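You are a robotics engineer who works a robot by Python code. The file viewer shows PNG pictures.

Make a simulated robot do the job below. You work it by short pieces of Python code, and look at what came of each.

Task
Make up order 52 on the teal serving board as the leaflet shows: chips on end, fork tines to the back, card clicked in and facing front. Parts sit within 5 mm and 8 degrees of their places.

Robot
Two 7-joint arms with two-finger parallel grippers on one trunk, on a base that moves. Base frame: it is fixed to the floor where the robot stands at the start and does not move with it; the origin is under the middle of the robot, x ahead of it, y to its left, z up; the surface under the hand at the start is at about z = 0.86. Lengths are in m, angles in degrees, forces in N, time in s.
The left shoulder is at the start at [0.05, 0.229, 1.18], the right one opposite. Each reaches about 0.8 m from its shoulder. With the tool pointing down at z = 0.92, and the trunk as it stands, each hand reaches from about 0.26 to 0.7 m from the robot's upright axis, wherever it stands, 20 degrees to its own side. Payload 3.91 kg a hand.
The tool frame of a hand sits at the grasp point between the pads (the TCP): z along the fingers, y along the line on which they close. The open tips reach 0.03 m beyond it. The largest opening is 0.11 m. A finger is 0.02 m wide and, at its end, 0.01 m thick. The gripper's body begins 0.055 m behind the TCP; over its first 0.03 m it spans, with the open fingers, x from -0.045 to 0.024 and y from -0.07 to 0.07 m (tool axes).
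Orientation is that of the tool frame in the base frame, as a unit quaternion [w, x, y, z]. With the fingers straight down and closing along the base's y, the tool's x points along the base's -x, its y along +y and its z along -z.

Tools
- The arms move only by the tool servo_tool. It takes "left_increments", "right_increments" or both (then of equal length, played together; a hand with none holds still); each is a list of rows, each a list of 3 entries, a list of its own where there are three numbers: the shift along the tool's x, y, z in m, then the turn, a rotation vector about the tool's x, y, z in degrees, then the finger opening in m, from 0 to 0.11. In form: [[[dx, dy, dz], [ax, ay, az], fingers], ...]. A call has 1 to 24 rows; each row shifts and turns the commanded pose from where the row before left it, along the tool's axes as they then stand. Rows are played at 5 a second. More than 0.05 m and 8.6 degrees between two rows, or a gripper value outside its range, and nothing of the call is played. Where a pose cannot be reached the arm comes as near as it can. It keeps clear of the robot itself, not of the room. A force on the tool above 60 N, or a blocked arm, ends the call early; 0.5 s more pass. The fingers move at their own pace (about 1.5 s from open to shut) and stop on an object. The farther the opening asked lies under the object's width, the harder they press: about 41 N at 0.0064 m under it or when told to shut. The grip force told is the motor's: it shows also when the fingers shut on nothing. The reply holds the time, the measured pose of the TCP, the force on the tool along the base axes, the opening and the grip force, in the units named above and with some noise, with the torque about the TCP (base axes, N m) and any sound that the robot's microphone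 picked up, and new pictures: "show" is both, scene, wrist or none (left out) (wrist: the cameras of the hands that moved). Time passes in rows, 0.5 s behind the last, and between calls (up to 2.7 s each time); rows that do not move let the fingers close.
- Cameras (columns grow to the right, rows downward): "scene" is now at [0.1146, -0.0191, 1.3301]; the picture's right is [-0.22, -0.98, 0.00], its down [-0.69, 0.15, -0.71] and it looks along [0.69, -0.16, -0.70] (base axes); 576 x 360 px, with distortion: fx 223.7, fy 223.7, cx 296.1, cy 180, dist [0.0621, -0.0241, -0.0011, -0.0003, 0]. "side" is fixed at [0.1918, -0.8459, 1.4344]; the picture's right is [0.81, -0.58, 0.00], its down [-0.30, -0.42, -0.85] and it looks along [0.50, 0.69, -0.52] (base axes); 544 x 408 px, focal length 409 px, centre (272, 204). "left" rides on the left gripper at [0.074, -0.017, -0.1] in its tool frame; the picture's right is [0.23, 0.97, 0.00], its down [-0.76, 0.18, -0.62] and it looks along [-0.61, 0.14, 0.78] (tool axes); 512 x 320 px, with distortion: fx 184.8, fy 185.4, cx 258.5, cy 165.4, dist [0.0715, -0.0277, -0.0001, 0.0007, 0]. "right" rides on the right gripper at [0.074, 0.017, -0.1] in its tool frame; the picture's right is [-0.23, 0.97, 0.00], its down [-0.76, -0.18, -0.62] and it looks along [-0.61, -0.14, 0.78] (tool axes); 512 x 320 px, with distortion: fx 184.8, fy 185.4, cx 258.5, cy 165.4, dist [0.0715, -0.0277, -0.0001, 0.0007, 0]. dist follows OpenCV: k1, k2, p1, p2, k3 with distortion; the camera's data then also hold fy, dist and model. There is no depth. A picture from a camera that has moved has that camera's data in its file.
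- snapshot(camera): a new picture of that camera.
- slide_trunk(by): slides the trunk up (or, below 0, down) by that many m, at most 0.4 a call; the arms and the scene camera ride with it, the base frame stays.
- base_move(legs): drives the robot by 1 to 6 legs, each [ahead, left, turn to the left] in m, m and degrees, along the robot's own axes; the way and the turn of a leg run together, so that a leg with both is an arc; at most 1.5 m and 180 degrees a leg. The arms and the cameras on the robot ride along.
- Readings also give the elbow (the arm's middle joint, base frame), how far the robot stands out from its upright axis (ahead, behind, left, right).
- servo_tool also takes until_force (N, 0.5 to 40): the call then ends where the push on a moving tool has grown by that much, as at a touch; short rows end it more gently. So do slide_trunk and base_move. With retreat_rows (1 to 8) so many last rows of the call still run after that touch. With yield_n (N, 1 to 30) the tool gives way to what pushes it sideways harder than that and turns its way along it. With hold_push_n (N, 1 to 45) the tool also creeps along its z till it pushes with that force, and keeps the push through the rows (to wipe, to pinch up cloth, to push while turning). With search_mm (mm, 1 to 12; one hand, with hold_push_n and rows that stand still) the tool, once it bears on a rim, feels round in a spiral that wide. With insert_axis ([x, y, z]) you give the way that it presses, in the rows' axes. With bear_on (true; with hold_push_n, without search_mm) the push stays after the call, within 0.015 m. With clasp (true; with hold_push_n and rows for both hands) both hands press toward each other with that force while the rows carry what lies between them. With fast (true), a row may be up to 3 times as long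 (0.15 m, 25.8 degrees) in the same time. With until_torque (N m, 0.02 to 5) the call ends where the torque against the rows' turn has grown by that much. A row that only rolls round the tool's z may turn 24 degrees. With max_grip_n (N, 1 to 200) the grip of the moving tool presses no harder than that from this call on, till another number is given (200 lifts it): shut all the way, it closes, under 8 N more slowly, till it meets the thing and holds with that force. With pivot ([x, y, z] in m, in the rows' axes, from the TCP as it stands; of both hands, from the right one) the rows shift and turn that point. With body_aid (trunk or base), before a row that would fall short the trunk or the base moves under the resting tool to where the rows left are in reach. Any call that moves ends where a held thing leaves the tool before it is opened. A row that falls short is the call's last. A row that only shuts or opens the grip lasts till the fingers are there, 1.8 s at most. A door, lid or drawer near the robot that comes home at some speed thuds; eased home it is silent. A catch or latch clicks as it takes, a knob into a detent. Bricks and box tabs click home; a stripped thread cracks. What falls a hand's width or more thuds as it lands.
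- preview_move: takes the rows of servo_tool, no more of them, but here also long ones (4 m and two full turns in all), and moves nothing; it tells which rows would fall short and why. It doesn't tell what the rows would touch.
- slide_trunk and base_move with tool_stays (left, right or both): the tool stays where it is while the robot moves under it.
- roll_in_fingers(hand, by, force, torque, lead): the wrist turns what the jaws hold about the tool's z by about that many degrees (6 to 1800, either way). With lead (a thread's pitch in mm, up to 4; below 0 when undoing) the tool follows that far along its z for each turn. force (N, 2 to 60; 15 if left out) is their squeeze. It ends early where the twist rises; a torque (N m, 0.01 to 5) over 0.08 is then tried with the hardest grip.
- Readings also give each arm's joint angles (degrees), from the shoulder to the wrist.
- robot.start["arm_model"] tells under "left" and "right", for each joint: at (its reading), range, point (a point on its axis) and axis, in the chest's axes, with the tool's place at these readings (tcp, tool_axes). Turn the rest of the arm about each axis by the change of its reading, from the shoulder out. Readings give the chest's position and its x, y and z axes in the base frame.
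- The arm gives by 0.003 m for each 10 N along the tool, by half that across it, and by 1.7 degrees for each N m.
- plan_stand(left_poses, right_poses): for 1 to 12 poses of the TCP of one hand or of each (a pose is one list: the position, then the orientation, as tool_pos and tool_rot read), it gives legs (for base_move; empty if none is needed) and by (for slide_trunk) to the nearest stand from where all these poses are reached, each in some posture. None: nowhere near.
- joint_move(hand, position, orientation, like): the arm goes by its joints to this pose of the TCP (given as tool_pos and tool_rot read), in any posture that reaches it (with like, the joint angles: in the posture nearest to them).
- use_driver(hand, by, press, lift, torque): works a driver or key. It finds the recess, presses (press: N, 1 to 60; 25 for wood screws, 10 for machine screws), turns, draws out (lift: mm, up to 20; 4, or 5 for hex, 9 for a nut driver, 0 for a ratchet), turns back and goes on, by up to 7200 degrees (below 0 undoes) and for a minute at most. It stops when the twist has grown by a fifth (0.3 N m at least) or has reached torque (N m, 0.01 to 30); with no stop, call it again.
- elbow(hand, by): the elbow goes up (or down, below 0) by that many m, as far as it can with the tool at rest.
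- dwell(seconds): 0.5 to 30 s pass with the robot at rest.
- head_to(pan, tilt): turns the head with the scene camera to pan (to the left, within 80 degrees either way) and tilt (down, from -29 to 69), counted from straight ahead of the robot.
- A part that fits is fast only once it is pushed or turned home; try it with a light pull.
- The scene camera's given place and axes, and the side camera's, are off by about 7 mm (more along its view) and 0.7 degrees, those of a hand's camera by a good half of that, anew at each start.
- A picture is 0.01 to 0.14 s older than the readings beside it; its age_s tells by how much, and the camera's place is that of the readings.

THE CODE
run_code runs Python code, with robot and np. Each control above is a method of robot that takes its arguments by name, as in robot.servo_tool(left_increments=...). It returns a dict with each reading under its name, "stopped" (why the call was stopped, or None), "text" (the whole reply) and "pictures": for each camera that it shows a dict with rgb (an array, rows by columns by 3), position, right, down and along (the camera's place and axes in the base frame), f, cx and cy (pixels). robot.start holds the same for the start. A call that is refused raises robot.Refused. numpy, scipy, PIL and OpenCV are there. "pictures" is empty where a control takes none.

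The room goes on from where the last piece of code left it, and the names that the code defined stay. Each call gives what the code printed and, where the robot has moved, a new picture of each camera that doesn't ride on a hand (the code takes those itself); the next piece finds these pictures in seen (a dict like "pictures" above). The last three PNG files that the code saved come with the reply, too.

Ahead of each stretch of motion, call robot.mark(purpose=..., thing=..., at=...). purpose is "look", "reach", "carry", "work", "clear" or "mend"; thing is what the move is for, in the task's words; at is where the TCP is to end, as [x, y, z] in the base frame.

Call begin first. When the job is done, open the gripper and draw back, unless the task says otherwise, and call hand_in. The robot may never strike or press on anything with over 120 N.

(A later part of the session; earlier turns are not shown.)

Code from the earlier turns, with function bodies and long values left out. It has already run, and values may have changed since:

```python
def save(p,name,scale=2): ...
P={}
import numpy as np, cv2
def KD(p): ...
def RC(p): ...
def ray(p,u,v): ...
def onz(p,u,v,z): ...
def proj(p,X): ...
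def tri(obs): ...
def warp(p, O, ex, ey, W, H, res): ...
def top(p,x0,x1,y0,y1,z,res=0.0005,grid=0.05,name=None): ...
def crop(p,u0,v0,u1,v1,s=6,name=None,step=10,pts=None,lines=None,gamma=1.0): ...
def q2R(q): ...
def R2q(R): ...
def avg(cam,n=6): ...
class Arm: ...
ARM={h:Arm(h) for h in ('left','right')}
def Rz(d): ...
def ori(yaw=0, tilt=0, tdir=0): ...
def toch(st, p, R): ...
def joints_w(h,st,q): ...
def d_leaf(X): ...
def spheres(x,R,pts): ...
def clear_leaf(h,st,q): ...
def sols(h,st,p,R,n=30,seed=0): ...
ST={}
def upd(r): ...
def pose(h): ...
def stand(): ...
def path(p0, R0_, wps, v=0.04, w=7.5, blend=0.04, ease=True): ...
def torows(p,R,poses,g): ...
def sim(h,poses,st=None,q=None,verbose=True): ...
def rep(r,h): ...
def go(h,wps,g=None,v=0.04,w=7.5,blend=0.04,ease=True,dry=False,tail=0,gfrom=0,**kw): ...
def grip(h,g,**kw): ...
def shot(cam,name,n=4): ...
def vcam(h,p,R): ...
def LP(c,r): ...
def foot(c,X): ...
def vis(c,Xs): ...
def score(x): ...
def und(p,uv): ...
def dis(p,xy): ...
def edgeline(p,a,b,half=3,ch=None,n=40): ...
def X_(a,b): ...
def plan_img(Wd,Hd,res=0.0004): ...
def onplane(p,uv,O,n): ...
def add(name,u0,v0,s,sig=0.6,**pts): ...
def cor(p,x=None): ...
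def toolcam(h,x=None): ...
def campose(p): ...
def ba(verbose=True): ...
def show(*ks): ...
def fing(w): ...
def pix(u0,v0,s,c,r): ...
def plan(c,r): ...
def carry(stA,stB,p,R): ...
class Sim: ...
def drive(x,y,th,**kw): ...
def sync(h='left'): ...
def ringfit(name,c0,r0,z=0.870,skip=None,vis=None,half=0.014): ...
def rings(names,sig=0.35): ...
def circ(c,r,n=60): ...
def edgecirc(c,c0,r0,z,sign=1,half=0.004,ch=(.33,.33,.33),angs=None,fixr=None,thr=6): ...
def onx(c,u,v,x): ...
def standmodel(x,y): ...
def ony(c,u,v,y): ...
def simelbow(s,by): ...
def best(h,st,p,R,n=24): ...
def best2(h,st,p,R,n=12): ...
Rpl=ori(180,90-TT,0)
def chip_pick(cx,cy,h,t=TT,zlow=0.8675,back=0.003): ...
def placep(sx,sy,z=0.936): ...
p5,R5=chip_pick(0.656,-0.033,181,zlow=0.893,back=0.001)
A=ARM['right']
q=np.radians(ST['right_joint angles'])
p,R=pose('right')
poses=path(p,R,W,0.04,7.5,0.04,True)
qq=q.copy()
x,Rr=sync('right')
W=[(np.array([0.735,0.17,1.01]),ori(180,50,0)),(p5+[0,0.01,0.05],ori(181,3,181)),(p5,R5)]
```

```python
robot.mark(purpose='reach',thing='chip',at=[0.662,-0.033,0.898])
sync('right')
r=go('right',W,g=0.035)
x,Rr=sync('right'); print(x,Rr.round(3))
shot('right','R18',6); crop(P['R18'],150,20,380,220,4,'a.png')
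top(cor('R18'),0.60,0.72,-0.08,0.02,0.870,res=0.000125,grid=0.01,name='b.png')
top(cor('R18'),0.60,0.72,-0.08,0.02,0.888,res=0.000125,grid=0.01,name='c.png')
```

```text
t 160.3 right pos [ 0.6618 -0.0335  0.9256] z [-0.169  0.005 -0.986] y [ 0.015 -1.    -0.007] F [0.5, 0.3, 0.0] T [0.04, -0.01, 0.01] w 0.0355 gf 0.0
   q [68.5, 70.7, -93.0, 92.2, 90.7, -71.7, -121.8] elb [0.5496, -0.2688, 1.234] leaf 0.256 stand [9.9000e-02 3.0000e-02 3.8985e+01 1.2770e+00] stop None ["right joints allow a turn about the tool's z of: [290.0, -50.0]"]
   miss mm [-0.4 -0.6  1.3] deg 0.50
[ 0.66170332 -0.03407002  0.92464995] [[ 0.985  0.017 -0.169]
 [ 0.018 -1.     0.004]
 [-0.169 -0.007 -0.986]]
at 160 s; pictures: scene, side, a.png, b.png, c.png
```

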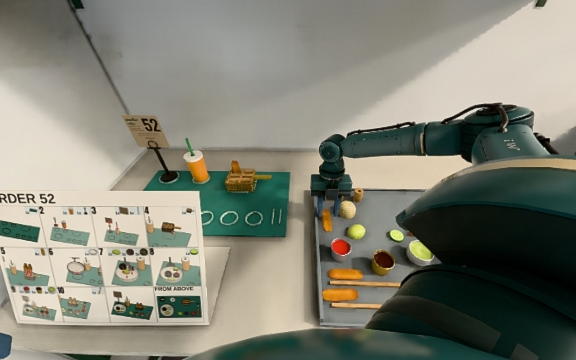

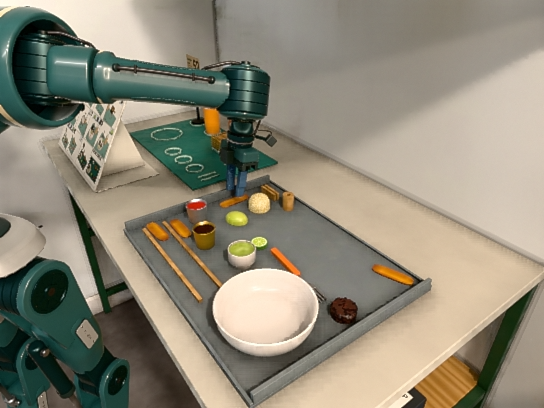

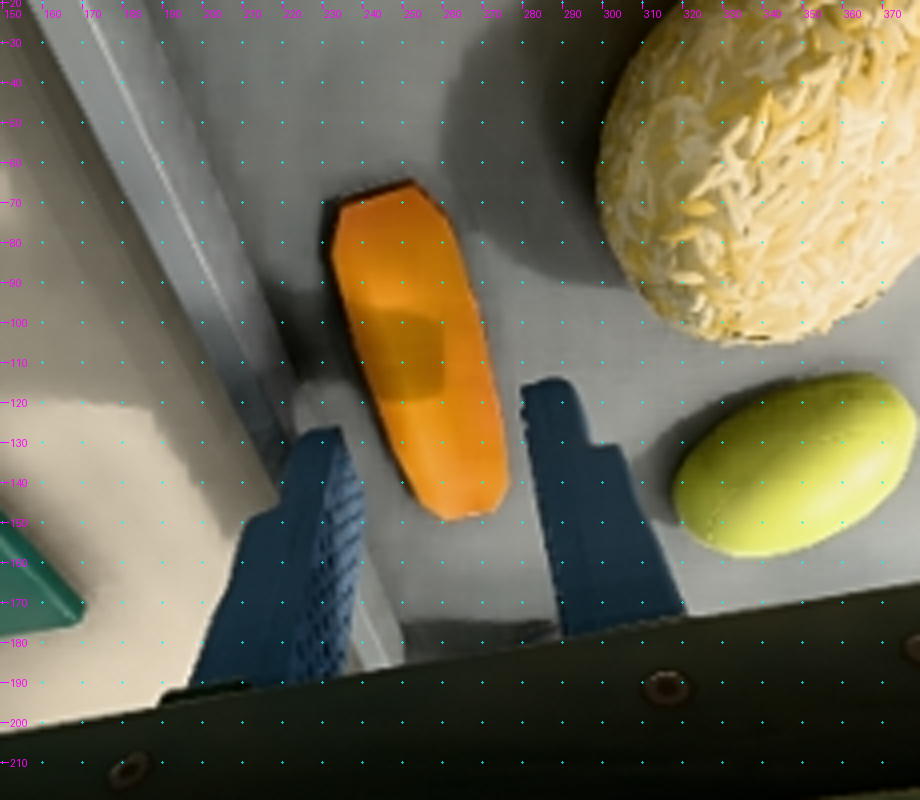

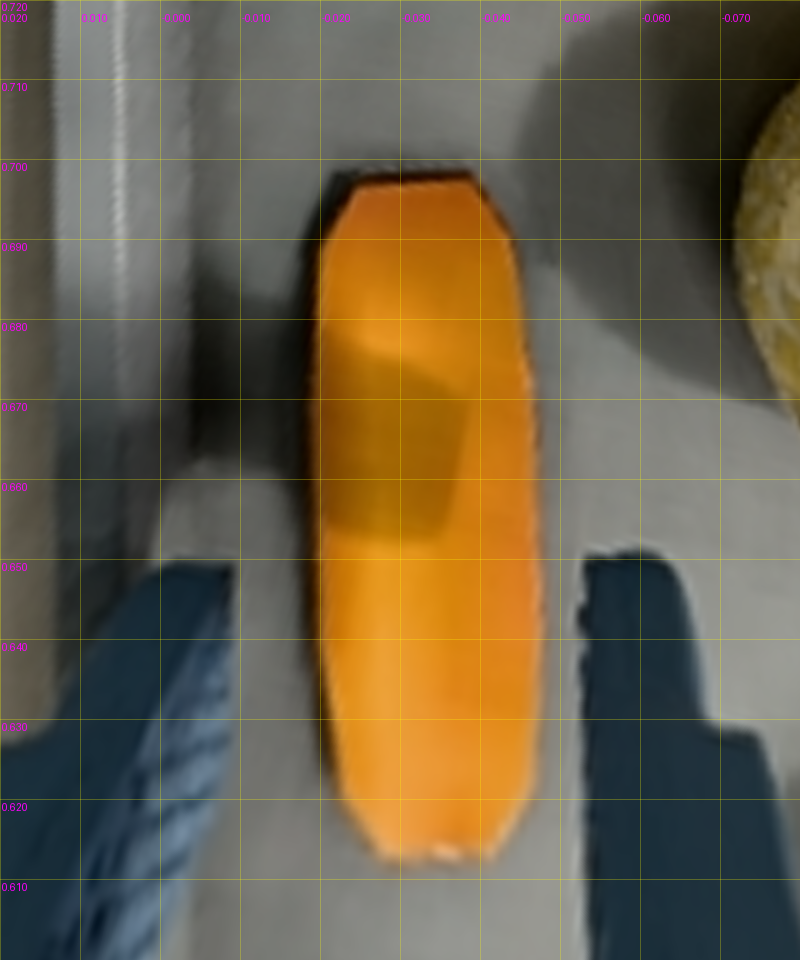

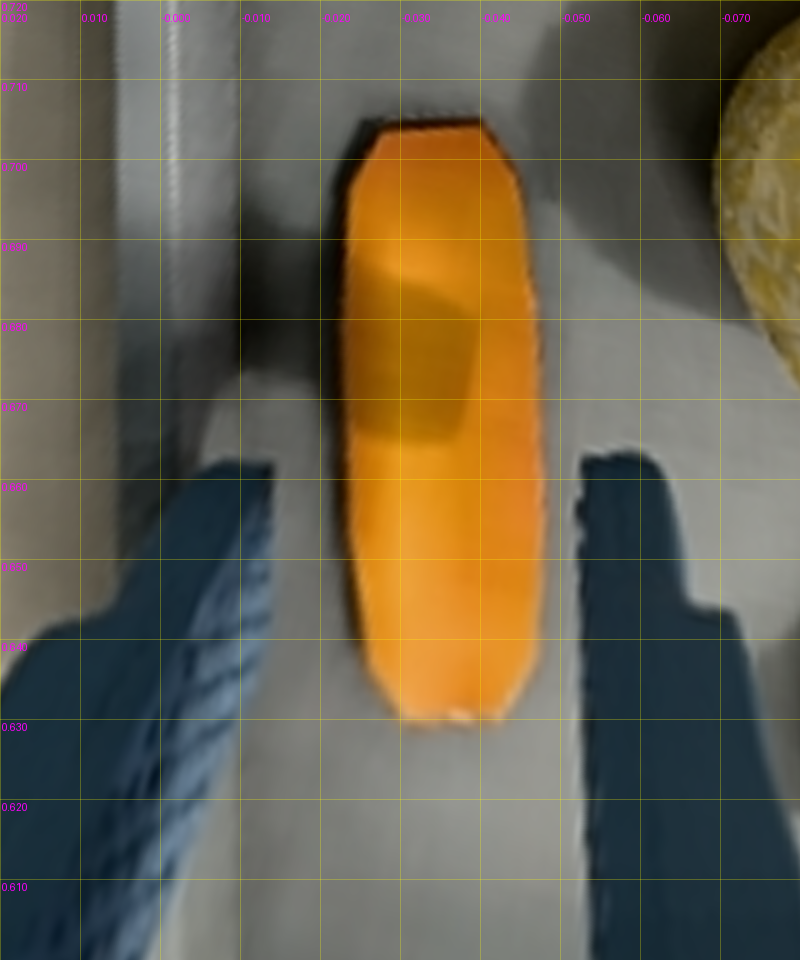

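```python
def pick_chip(cx,cy,hd,g=0.035,name='Rx',h='right',zlow=0.8625,t=10,zok=0.8695):
    p,R=chip_pick(cx,cy,hd,t=t,zlow=zlow,back=0.001)
    sync(h)
    r=go(h,[(p,R)],g=g,v=0.005,until_force=2.0)
    x,Rr=sync(h); lc=x+Rr@[0.01,0,0.03]; print('tcp',x,'low corner',lc)
    if lc[2]>zok: print('TOO HIGH'); return False
    r=grip(h,0.0,max_grip_n=5)
    shot(h,name,4); crop(P[name],180,50,360,200,5,'a.png')
    return 0.025<r[h+'_width']<0.031
ok=pick_chip(0.6545,-0.0335,182,name='R19')
print(ok)
```

```text
t 162.3 right pos [ 0.6615 -0.0306  0.899 ] z [-0.177 -0.009 -0.984] y [ 0.034 -0.999  0.003] F [-0.6, 0.3, 0.7] T [0.04, 0.01, 0.04] w 0.0355 gf 0.1
   q [68.9, 67.9, -97.3, 89.1, 91.2, -68.6, -123.1] elb [0.5553, -0.2559, 1.2275] leaf 0.260 stand [1.0000e-01 3.0000e-02 3.8985e+01 1.2750e+00] stop stopped in row 8 (right hand): the force on the tool changed by as much as was asked; the commanded pose now lies on the row's line, as far along as the tool got ["right joints allow a turn about the tool's z of: [290.0, -50.0]", "stopped in row 8 (right hand): the force on the tool changed by as much as was asked; the commanded pose now lies on the row's line, as far along as the tool got"]
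   miss mm [0.8 2.7 5.2] deg 0.28
tcp [ 0.66147394 -0.03148968  0.89753385] low corner [ 0.66596961 -0.03143824  0.86623231]
t 163.3 right pos [ 0.6613 -0.0325  0.9   ] z [-0.177 -0.009 -0.984] y [ 0.034 -0.999  0.003] F [-0.4, 0.9, -0.2] T [0.02, 0.02, 0.0] w 0.0276 gf 4.0
   q [68.9, 68.1, -97.3, 89.2, 91.2, -68.6, -123.2] elb [0.5558, -0.2581, 1.2255] leaf 0.261 stand [1.0000e-01 3.1000e-02 3.8985e+01 1.2750e+00] stop None ["right joints allow a turn about the tool's z of: [290.0, -50.0]"]
True
at 163 s; pictures: scene, side, a.png
```

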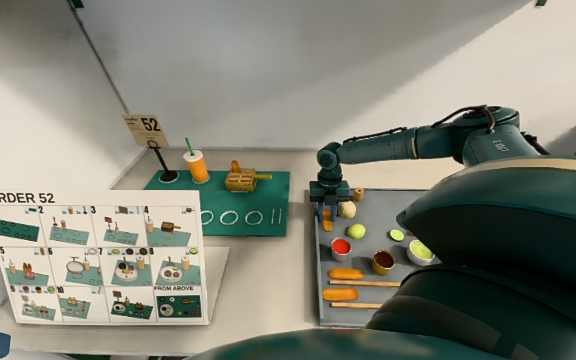

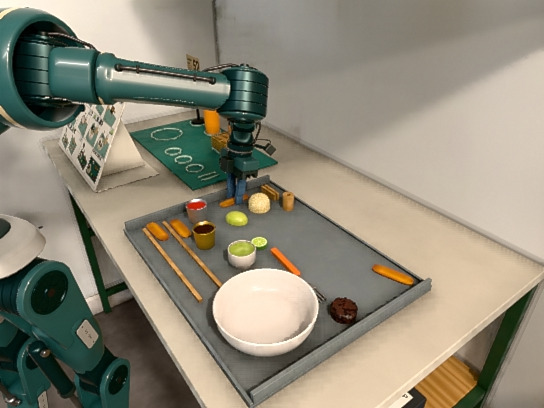

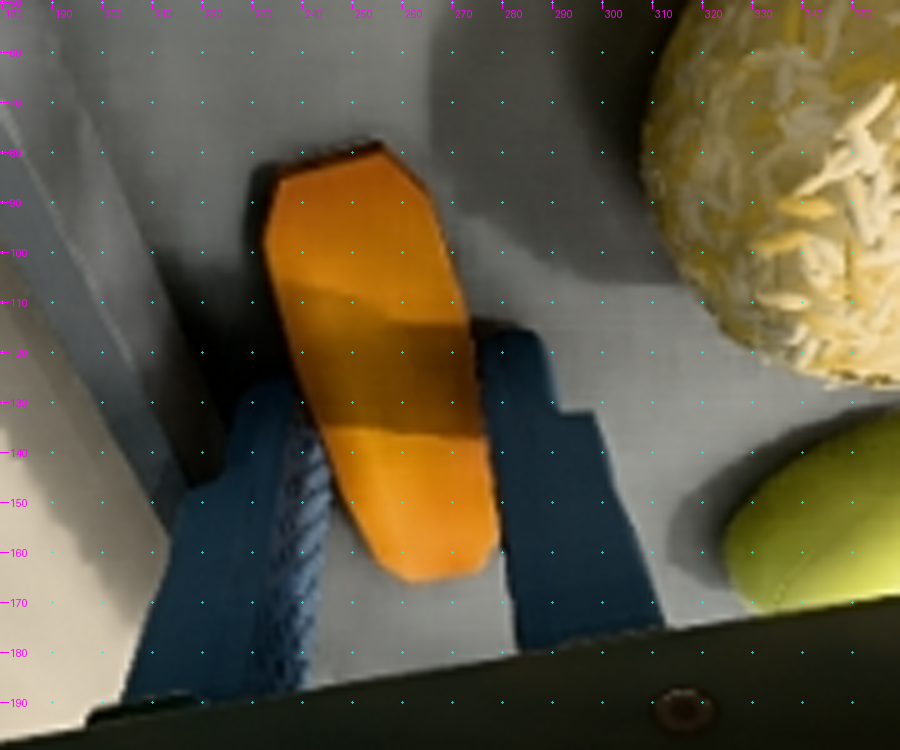

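```python
x,Rr=sync('right')
robot.mark(purpose='carry',thing='chip',at=[0.811,0.2445,0.936])
W=[(x+[0.002,-0.002,0.06],None),(np.array([0.715,0.08,1.02]),ori(181,35,0)),(np.array([0.80,0.235,1.01]),ori(180,78,0)),(np.array([0.8105,0.2445,0.968]),Rpl)]
go('right',W,v=0.033,w=6.5,dry=True)
r=go('right',W,v=0.033,w=6.5)
x,Rr=sync('right'); print(x,Rr.round(3))
shot('right','R20',6); crop(P['R20'],170,60,365,200,5,'a.png')
top(cor('R20'),0.80,0.88,0.20,0.34,0.910,res=0.00016,grid=0.01,name='b.png')
```

```text
sim n 19 err 0.0000 marg 34 leaf 0.058 q [  68.   18. -107.   52.   -1.  -74.  -60.] elbow [ 0.546 -0.     1.158]
every row is in reach
t 167.5 right pos [0.8098 0.2461 0.9693] z [ 0.985 -0.003 -0.173] y [-0.003 -1.     0.   ] F [0.3, 0.2, -0.8] T [0.0, -0.04, -0.03] w 0.0276 gf 4.3
   q [68.1, 17.3, -106.2, 51.3, -1.0, -73.9, -60.9] elb [0.5438, 0.0003, 1.1573] leaf 0.089 stand [1.0000e-01 3.0000e-02 3.8985e+01 1.2750e+00] stop None ["right joints allow a turn about the tool's z of: [260.0, -130.0]"]
   miss mm [-0.7  1.6  1.3] deg 0.16
[0.80842698 0.24553667 0.96962516] [[ 0.174 -0.002  0.985]
 [-0.001 -1.    -0.002]
 [ 0.985 -0.    -0.174]]
at 168 s; pictures: scene, side, a.png, b.png
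```

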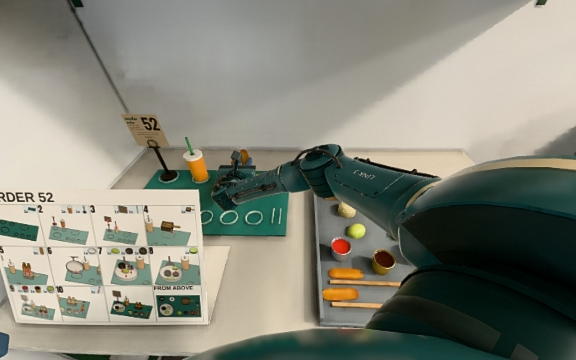

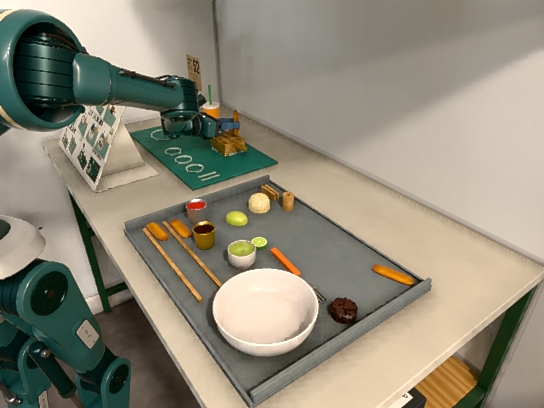

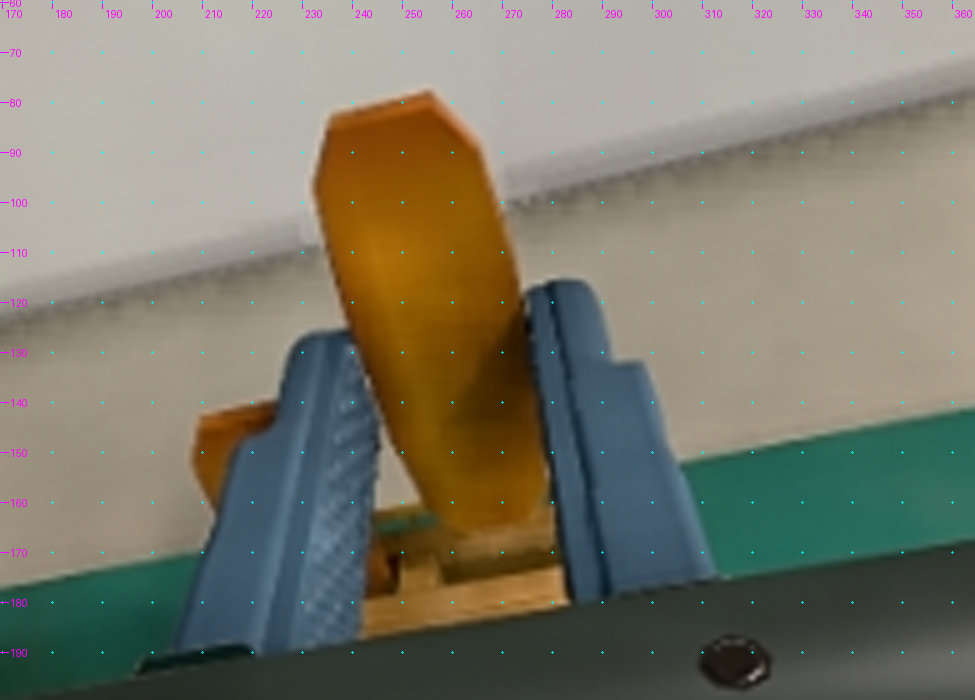

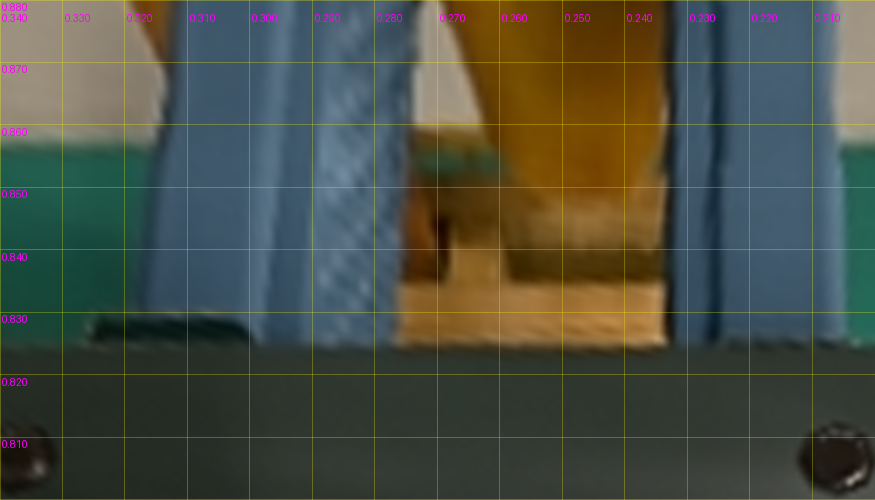

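```python
x,Rr=sync('right')
r=go('right',[(np.array([0.8108,0.2436,0.963]),Rpl),(np.array([0.8108,0.2436,0.936]),Rpl)],v=0.005,until_force=2.0,blend=0.003)
x,Rr=sync('right'); print(x)
shot('right','R21',6); crop(P['R21'],170,60,365,200,5,'a.png')
```

```text
t 169.7 right pos [0.8123 0.2432 0.9357] z [ 0.984  0.    -0.176] y [ 0. -1.  0.] F [-0.8, -0.4, -0.1] T [0.0, -0.02, 0.01] w 0.0276 gf 4.4
   q [64.1, 13.4, -106.6, 41.6, -2.9, -69.1, -57.8] elb [0.5253, 0.0099, 1.1314] leaf 0.098 stand [1.0000e-01 3.0000e-02 3.8985e+01 1.2750e+00] stop None ["right joints allow a turn about the tool's z of: [250.0, -130.0]"]
   miss mm [ 1.5 -0.4 -0.3] deg 0.14
[0.8132235  0.24261815 0.93548138]
at 170 s; pictures: scene, side, a.png
```

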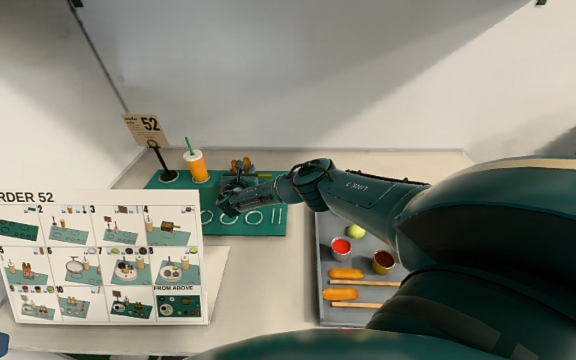

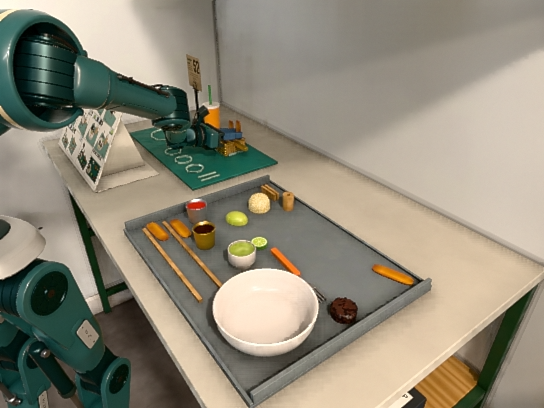

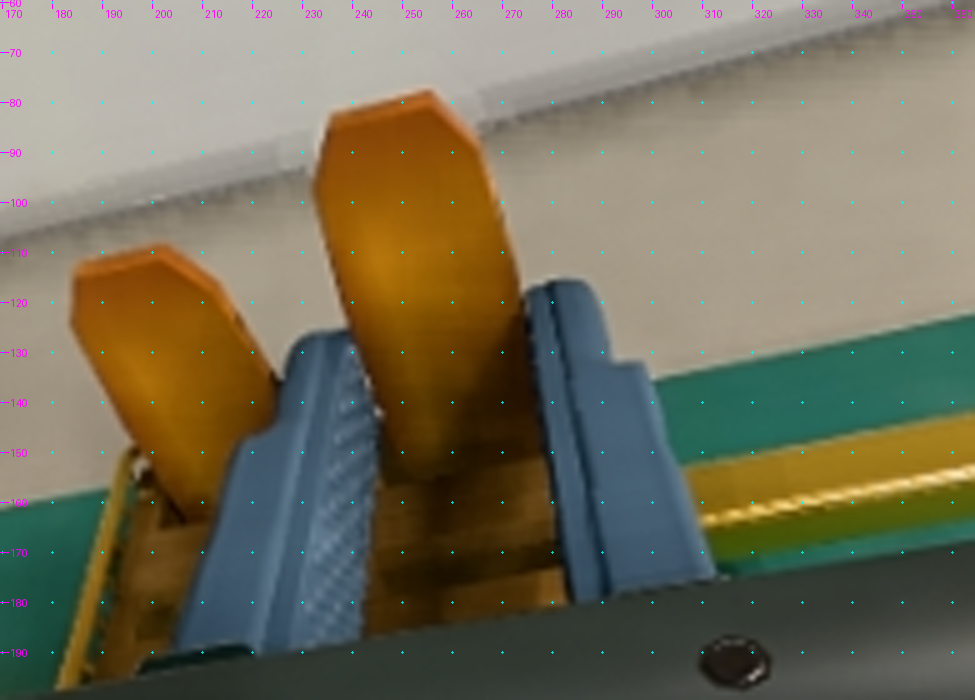

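```python
robot.mark(purpose='clear',thing='chip',at=[0.783,0.243,0.958])
r=grip('right',0.033)
shot('right','R22',6); crop(P['R22'],170,60,365,200,5,'a.png')
shot('side','side18',12); crop(P['side18'],125,195,225,265,10,'b.png')
print([n for n in P if n[0]=='R' and np.linalg.norm(campose(n)[0][:2]-[0.46,-0.08])<0.15 ] if True else 0)
top(cor('S17'),0.38,0.58,-0.20,0.02,0.870,res=0.00025,grid=0.01,name='c.png')
```

```text
t 170.3 right pos [0.8122 0.243  0.9356] z [ 0.985  0.007 -0.175] y [ 0.007 -1.     0.001] F [-0.5, 1.2, -0.1] T [0.0, 0.01, 0.01] w 0.0328 gf 0.0
   q [64.2, 13.8, -106.7, 42.4, -3.2, -68.9, -57.7] elb [0.5278, 0.0109, 1.1365] leaf 0.098 stand [1.0000e-01 3.0000e-02 3.8985e+01 1.2750e+00] stop None ["right joints allow a turn about the tool's z of: [250.0, -130.0]"]
[]
at 170 s; pictures: scene, side, a.png, b.png, c.png
```

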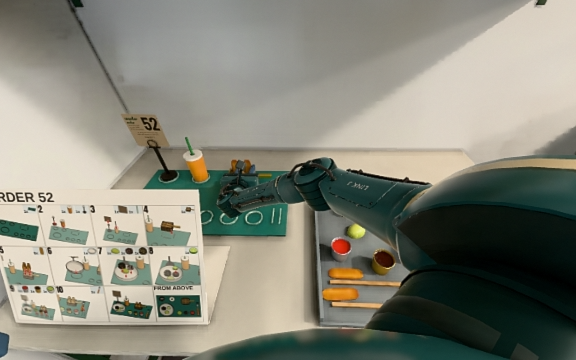

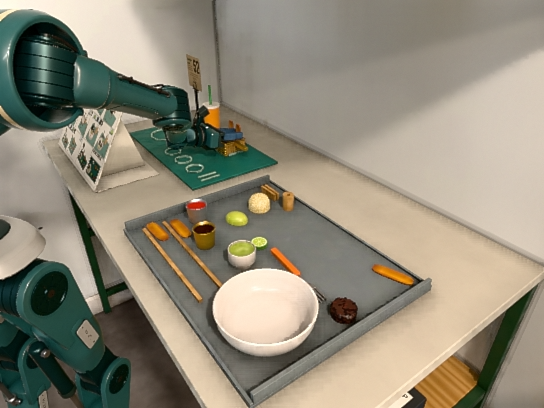

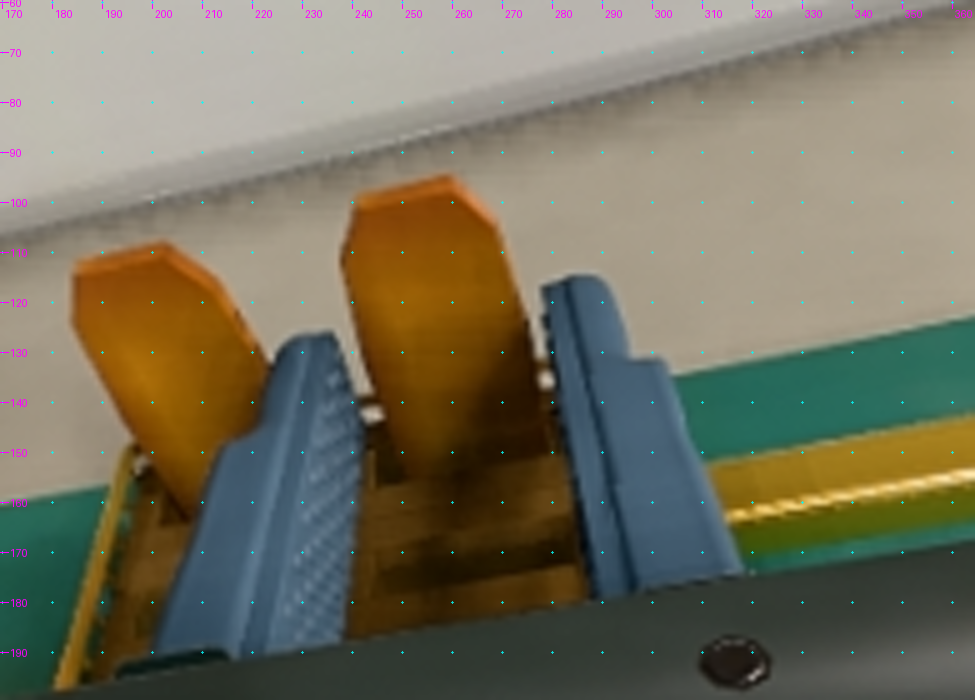

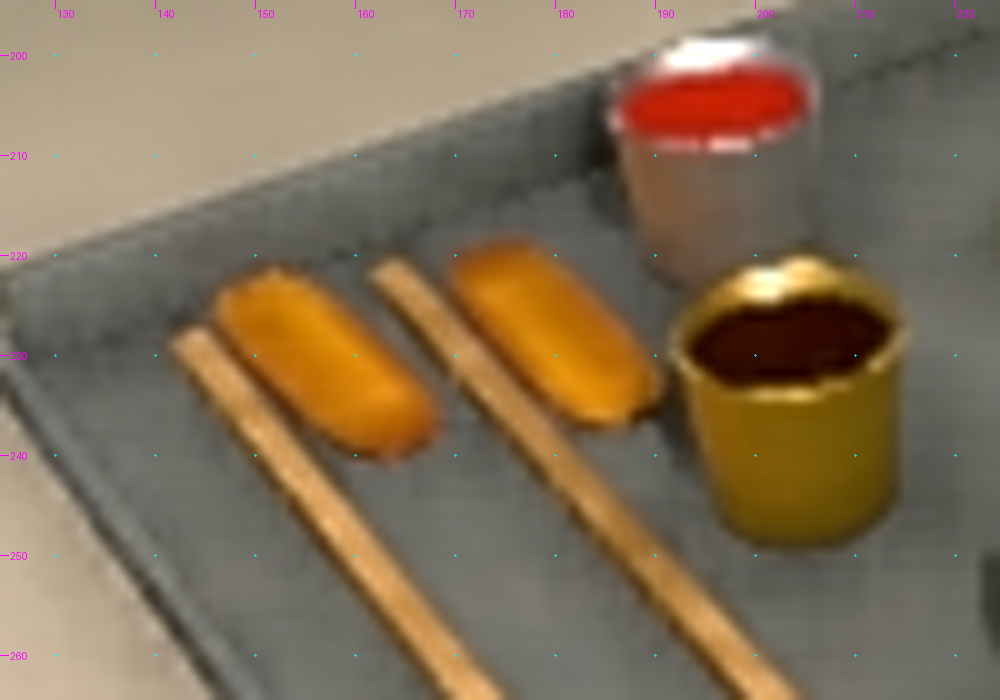

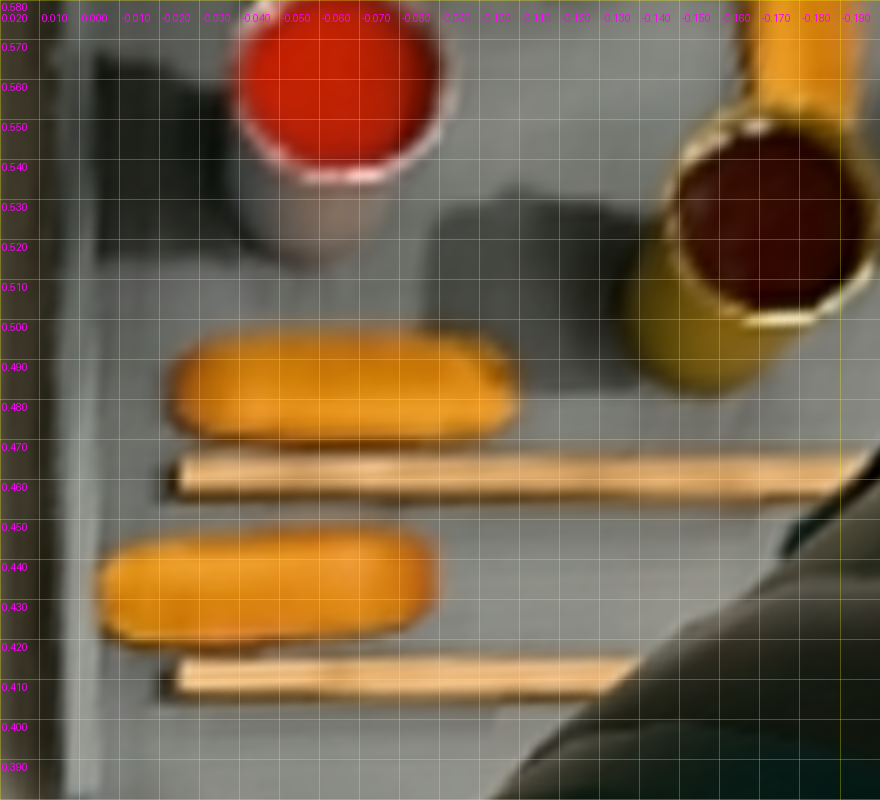

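```python
x,Rr=sync('right')
def tipTo(tip,R): return np.array(tip)-R@[0,0,0.03]
for t in (0,10):
    s=Sim('right')
    Ra=ori(180,t,180)
    s.go('c2',[(x+[-0.03,0,0.022],Rpl),(np.array([0.70,0.13,1.02]),ori(180,50,0)),(tipTo([0.50,-0.06,0.96],Ra),Ra),(tipTo([0.4835,-0.0655,0.867],Ra),Ra)])
    Rb=ori(90,t,90)
    s.go('set',[(tipTo([0.4835,-0.0655,0.94],Ra),Ra),(tipTo([0.655,-0.04,0.94],Rb),Rb),(tipTo([0.655,-0.04,0.867],Rb),Rb)])
    s.go('regrip',[(tipTo([0.655,-0.04,0.92],Rb),Rb),chip_pick(0.655,-0.04,180,zlow=0.92),chip_pick(0.655,-0.04,180)])
    s.go('ins',[(np.array([0.66,-0.04,0.96]),ori(180,10,180)),(np.array([0.715,0.08,1.02]),ori(181,35,0)),(np.array([0.775,0.27,1.01]),ori(180,78,0)),(np.array([0.7865,0.285,0.936]),Rpl)])
    s.go('c1',[(np.array([0.7565,0.285,0.958]),Rpl),(np.array([0.70,0.13,1.02]),ori(180,50,0)),(tipTo([0.45,-0.06,0.96],Ra),Ra),(tipTo([0.434,-0.065,0.867],Ra),Ra),(tipTo([0.434,-0.085,0.867],Ra),Ra)])
```

```text
c2             sim n 16 err 0.0001 marg 5 leaf 0.043 q [  58.   83. -104.  133.   53.  -62.  -80.] elbow [ 0.512 -0.323  1.24 ]
set            sim n 17 err 0.0002 marg 4 leaf 0.220 q [ 65.  73. -95. 100.  77. -63. -21.] elbow [ 0.542 -0.281  1.227]
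regrip         sim n 16 err 0.0000 marg 39 leaf 0.258 q [  66.   70.  -94.   90.   91.  -69. -123.] elbow [ 0.551 -0.265  1.223]
ins            sim n 17 err 0.0001 marg 28 leaf 0.035 q [  63.    5. -106.   34.   -2.  -69.  -59.] elbow [0.501 0.05  1.13 ]
c1             sim n 18 err 0.0193 marg 1 leaf 0.023 q [  90.   81. -146.  141.   41.  -58.  -67.] elbow [ 0.519 -0.317  1.258]
c2             sim n 17 err 0.0001 marg 11 leaf 0.043 q [  60.   82. -102.  127.   70.  -61.  -94.] elbow [ 0.513 -0.322  1.241]
set            sim n 17 err 0.0000 marg 11 leaf 0.224 q [ 64.  78. -96. 101.  83. -51. -28.] elbow [ 0.528 -0.304  1.237]
regrip         sim n 16 err 0.0000 marg 38 leaf 0.258 q [  67.   70.  -95.   90.   91.  -68. -123.] elbow [ 0.551 -0.265  1.223]
ins            sim n 17 err 0.0001 marg 28 leaf 0.035 q [  63.    5. -107.   34.   -1.  -69.  -59.] elbow [0.501 0.051 1.13 ]
c1             sim n 18 err 0.0001 marg 3 leaf 0.023 q [  55.   86. -105.  135.   61.  -58.  -86.] elbow [ 0.501 -0.336  1.247]
at 170 s; pictures: none, as the robot has not moved
```

```python
x,Rr=sync('right')
r=go('right',[(x+[-0.025,0,0.018],Rpl)],v=0.012)
robot.mark(purpose='reach',thing='chip',at=[0.489,-0.0655,0.897])
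Ra=ori(180,10,180)
sync('right')
W=[(np.array([0.70,0.13,1.02]),ori(180,50,0)),(tipTo([0.50,-0.06,0.97],Ra),Ra),(tipTo([0.4835,-0.065,0.922],Ra),Ra)]
go('right',W,g=0.094,dry=True)
r=go('right',W,g=0.094,gfrom=2)
x,Rr=sync('right'); print(x,Rr.round(3))
shot('right','R23',6); crop(P['R23'],100,0,420,240,3,'a.png')
top(cor('R23'),0.40,0.54,-0.16,0.01,0.870,res=0.00017,grid=0.01,name='b.png')
top(cor('R23'),0.46,0.60,-0.19,0.01,0.912,res=0.0002,grid=0.01,name='c.png')
```

```text
t 171.5 right pos [0.7881 0.2443 0.9538] z [ 0.986 -0.003 -0.166] y [-0.003 -1.     0.   ] F [-0.4, 0.6, 0.1] T [0.03, -0.02, 0.02] w 0.0328 gf 0.0
   q [65.4, 16.8, -106.5, 53.1, -3.2, -77.1, -58.6] elb [0.5378, -0.0002, 1.1505] leaf 0.082 stand [9.9000e-02 3.1000e-02 3.8985e+01 1.2790e+00] stop None ["right joints allow a turn about the tool's z of: [260.0, -130.0]"]
   miss mm [1.4 1.2 0.9] deg 0.46
sim n 15 err 0.0001 marg 11 leaf 0.044 q [ 65.  88. -97. 132.  77. -68. -95.] elbow [ 0.498 -0.338  1.262]
every row is in reach
t 175.0 right pos [ 0.49   -0.0646  0.952 ] z [-0.175 -0.002 -0.985] y [-0.004 -1.     0.002] F [-0.3, 0.4, -0.2] T [-0.04, -0.02, -0.02] w 0.0941 gf 0.0
   q [60.0, 86.9, -92.8, 132.2, 76.4, -68.1, -94.5] elb [0.5018, -0.3374, 1.2631] leaf 0.222 stand [9.9000e-02 3.0000e-02 3.8985e+01 1.2810e+00] stop None ["right joints allow a turn about the tool's z of: [260.0, -70.0]"]
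   miss mm [1.3 0.4 0.5] deg 0.27
[ 0.48915415 -0.06580767  0.95175918] [[ 0.984 -0.006 -0.176]
 [-0.006 -1.    -0.001]
 [-0.176  0.002 -0.984]]
at 175 s; pictures: scene, side, a.png, b.png, c.png
```

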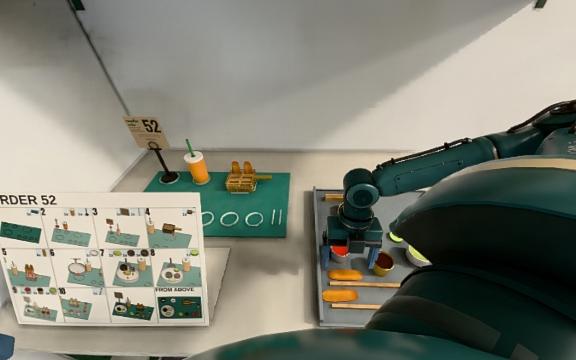

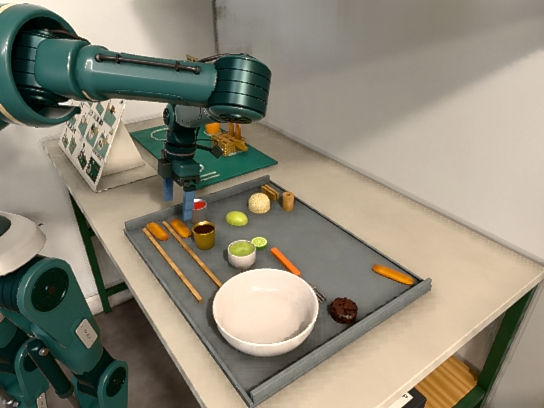

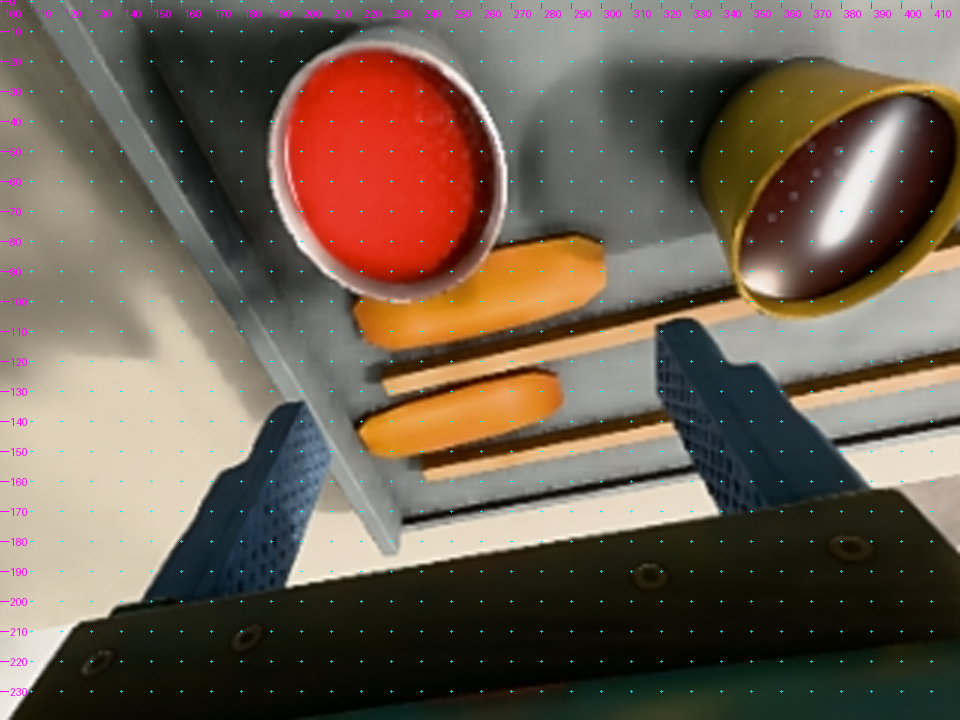

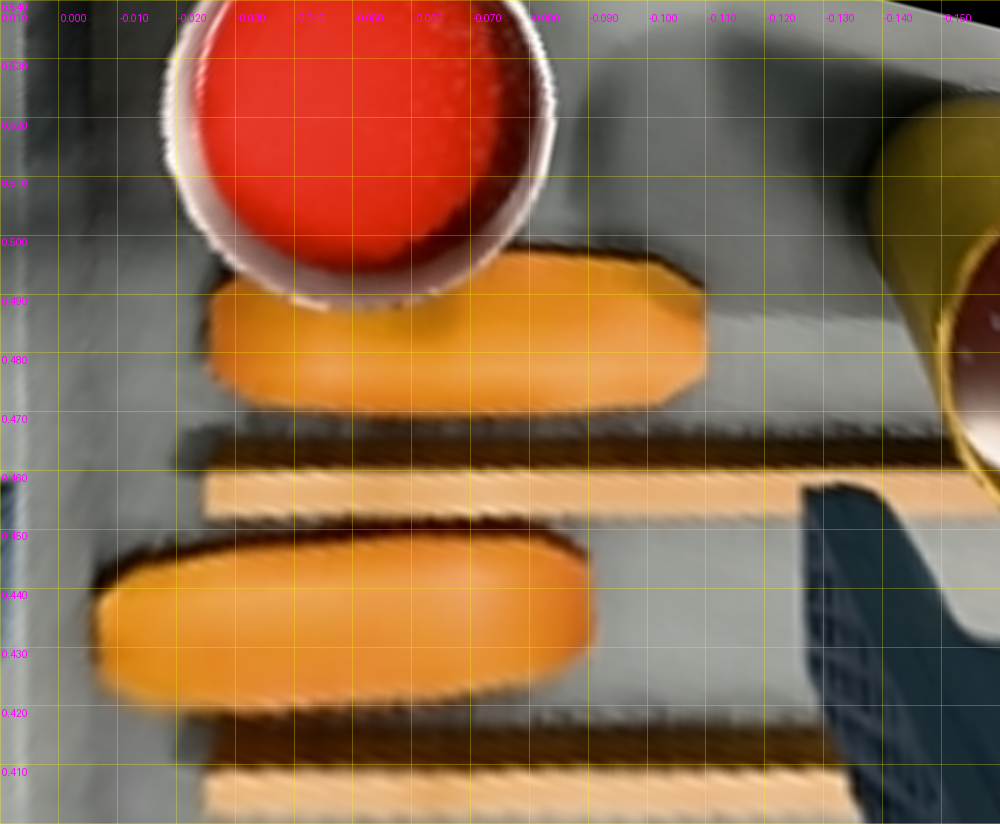

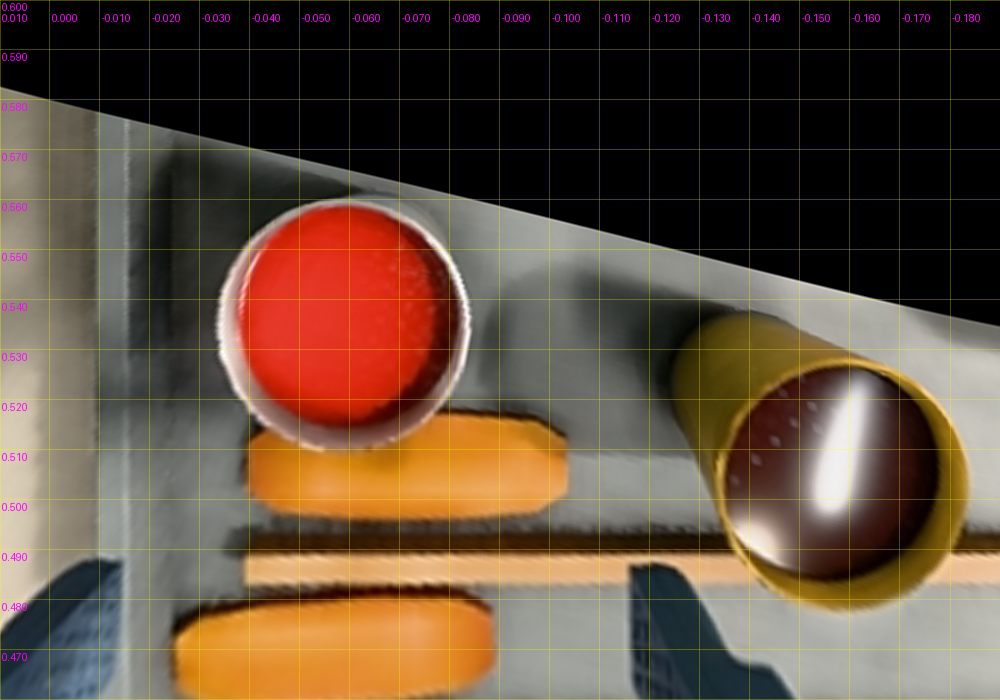

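```python
Ra=ori(180,6,180)
sync('right')
r=go('right',[(tipTo([0.4828,-0.0668,0.882],Ra),Ra)],v=0.012,until_force=3.0)
x,Rr=sync('right'); print(x+Rr@[0,0,0.03])
shot('right','R24',4); top(cor('R24'),0.40,0.54,-0.16,0.01,0.870,res=0.00017,grid=0.01,name='b.png')
```

```text
t 177.1 right pos [ 0.4876 -0.0646  0.9105] z [-0.106 -0.004 -0.994] y [ 0.006 -1.     0.004] F [-0.3, 0.7, 0.4] T [0.0, 0.0, 0.01] w 0.0941 gf 0.0
   q [55.0, 83.3, -96.1, 130.2, 64.7, -62.7, -89.3] elb [0.512, -0.3254, 1.2483] leaf 0.223 stand [9.9000e-02 3.0000e-02 3.8985e+01 1.2810e+00] stop None ["right joints allow a turn about the tool's z of: [260.0, -80.0]"]
   miss mm [ 1.7  2.2 -1.3] deg 0.42
[ 0.48489478 -0.06533171  0.88109195]
at 177 s; pictures: scene, side, b.png
```

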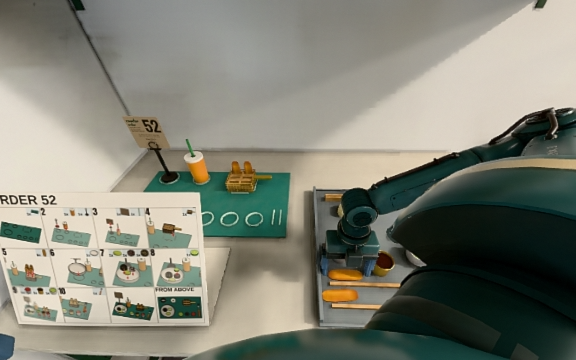

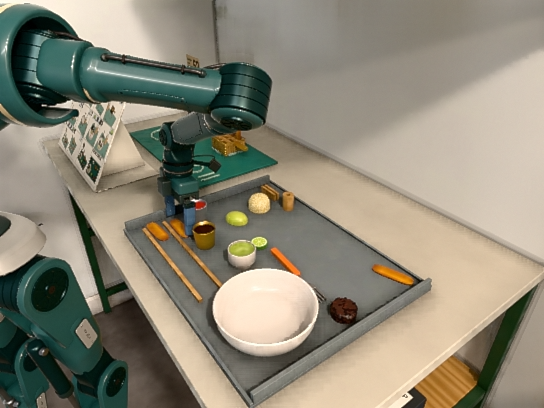

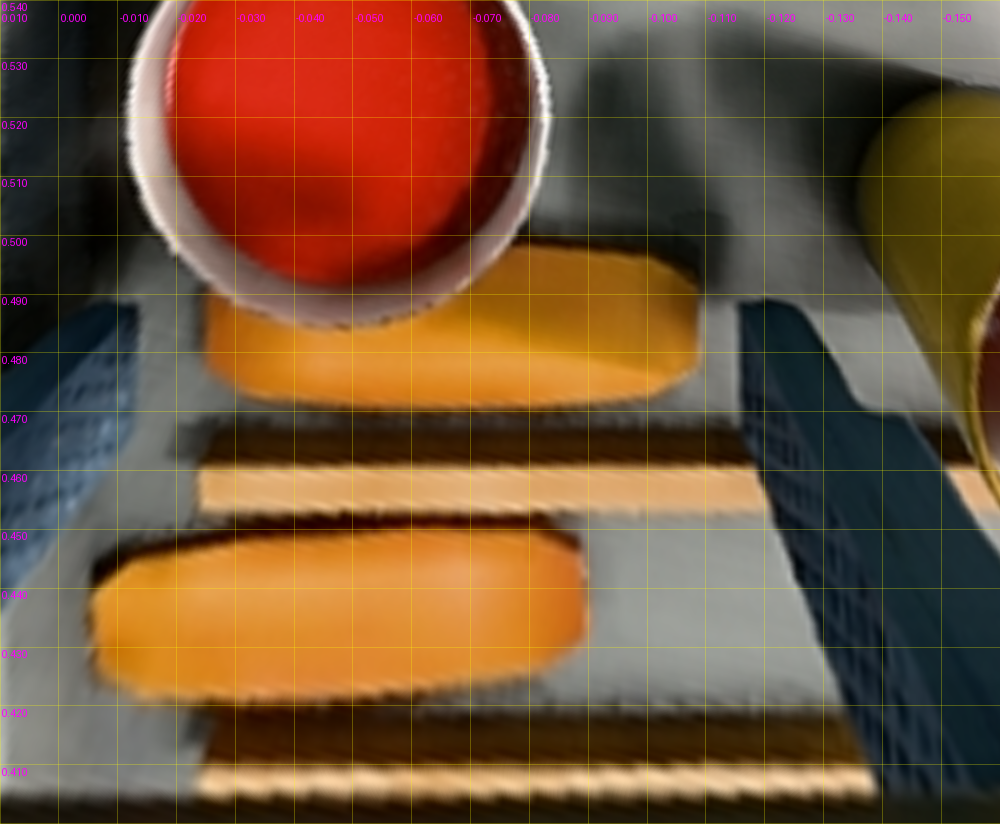

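```python
sync('right')
r=go('right',[(tipTo([0.4835,-0.0665,0.8635],Ra),Ra)],v=0.004,until_force=2.0)
x,Rr=sync('right'); lc=x+Rr@[0.01,0,0.03]; print('low corner',lc)
if lc[2]<0.8695:
    r=grip('right',0.0,max_grip_n=5)
shot('right','R25',4); crop(P['R25'],140,40,380,200,4,'a.png')
```

```text
t 178.8 right pos [ 0.4833 -0.0644  0.8983] z [-0.104 -0.    -0.995] y [ 0.002 -1.    -0.   ] F [-0.3, -0.3, 1.0] T [0.02, 0.02, -0.03] w 0.0941 gf 0.1
   q [53.2, 82.1, -96.9, 129.2, 62.4, -61.0, -87.8] elb [0.5111, -0.3237, 1.2406] leaf 0.224 stand [9.9000e-02 3.0000e-02 3.8985e+01 1.2810e+00] stop stopped in row 6 (right hand): the force on the tool changed by as much as was asked; the commanded pose now lies on the row's line, as far along as the tool got ["right joints allow a turn about the tool's z of: [260.0, -80.0]", "stopped in row 6 (right hand): the force on the tool changed by as much as was asked; the commanded pose now lies on the row's line, as far along as the tool got"]
   miss mm [-3.3  2.1  5. ] deg 0.12
low corner [ 0.48961079 -0.06441043  0.86720977]
t 180.3 right pos [ 0.4836 -0.0655  0.9007] z [-0.104 -0.    -0.995] y [ 0.002 -1.    -0.   ] F [0.1, 0.1, 1.0] T [-0.01, -0.03, -0.04] w 0.0847 gf 5.3
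   q [53.2, 82.3, -96.9, 129.2, 62.4, -60.9, -87.9] elb [0.5102, -0.3237, 1.2423] leaf 0.225 stand [9.9000e-02 3.0000e-02 3.8985e+01 1.2810e+00] stop None ["right joints allow a turn about the tool's z of: [260.0, -80.0]"]
at 180 s; pictures: scene, side, a.png
```

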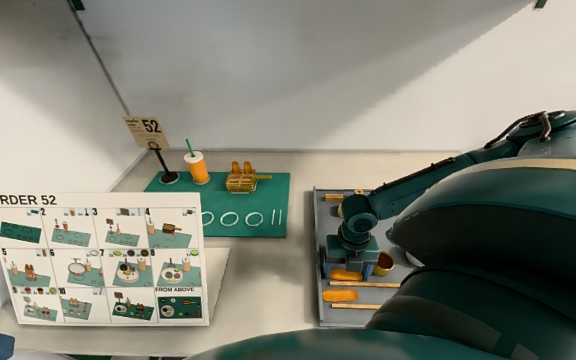

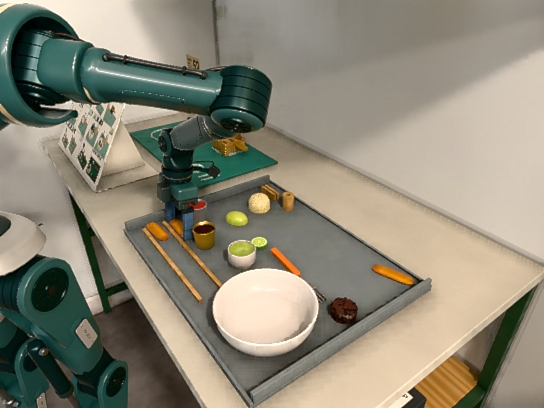

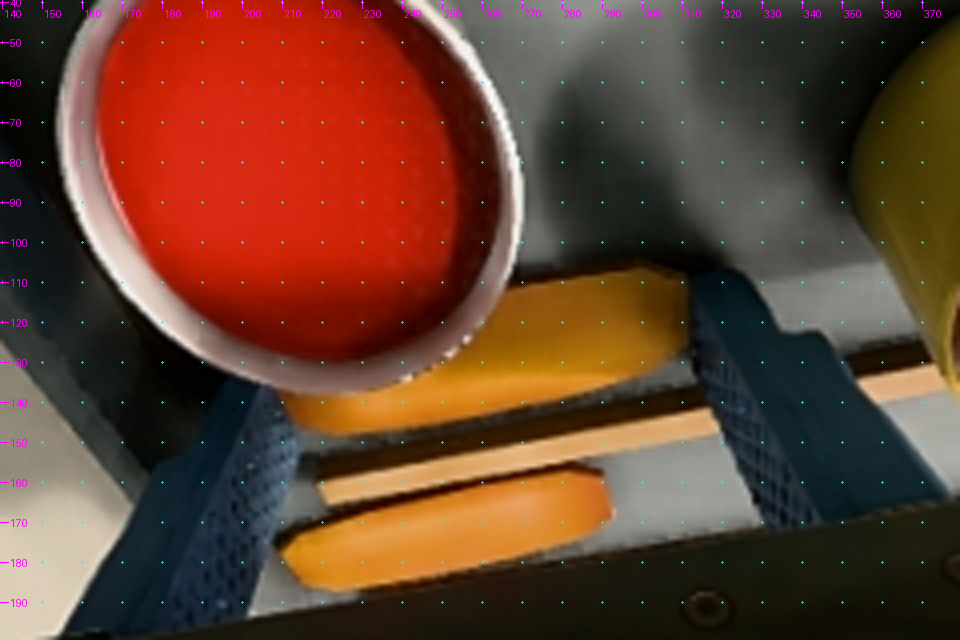

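```python
robot.mark(purpose='carry',thing='chip',at=[0.645,-0.043,0.899])
x,Rr=sync('right'); xpick=x.copy()
r=go('right',[(x+[0,0,0.06],None)],v=0.014)
x,Rr=sync('right')
shot('right','R26',4); crop(P['R26'],140,40,380,200,4,'a.png')
Rb=ori(90,6,90)
W=[(tipTo([0.56,-0.05,0.94],ori(140,6,140)),ori(140,6,140)),(tipTo([0.645,-0.04,0.925],Rb),Rb),(tipTo([0.645,-0.04,0.878],Rb),Rb)]
go('right',W,dry=True,blend=0.015)
```

```text
t 181.8 right pos [ 0.4844 -0.0663  0.9576] z [-0.104 -0.    -0.995] y [ 0.002 -1.    -0.   ] F [-1.1, 0.2, -0.4] T [0.02, 0.01, -0.03] w 0.0847 gf 5.3
   q [57.9, 88.4, -91.2, 136.5, 70.4, -68.4, -90.2] elb [0.4971, -0.3409, 1.2623] leaf 0.223 stand [9.9000e-02 3.0000e-02 3.8985e+01 1.2810e+00] stop None ["right joints allow a turn about the tool's z of: [260.0, -80.0]"]
   miss mm [ 1.1  0.2 -0.4] deg 0.20
sim n 15 err 0.0001 marg 9 leaf 0.224 q [ 58.  78. -88. 103.  78. -58. -23.] elbow [ 0.527 -0.302  1.236]
every row is in reach
at 182 s; pictures: scene, side, a.png
```

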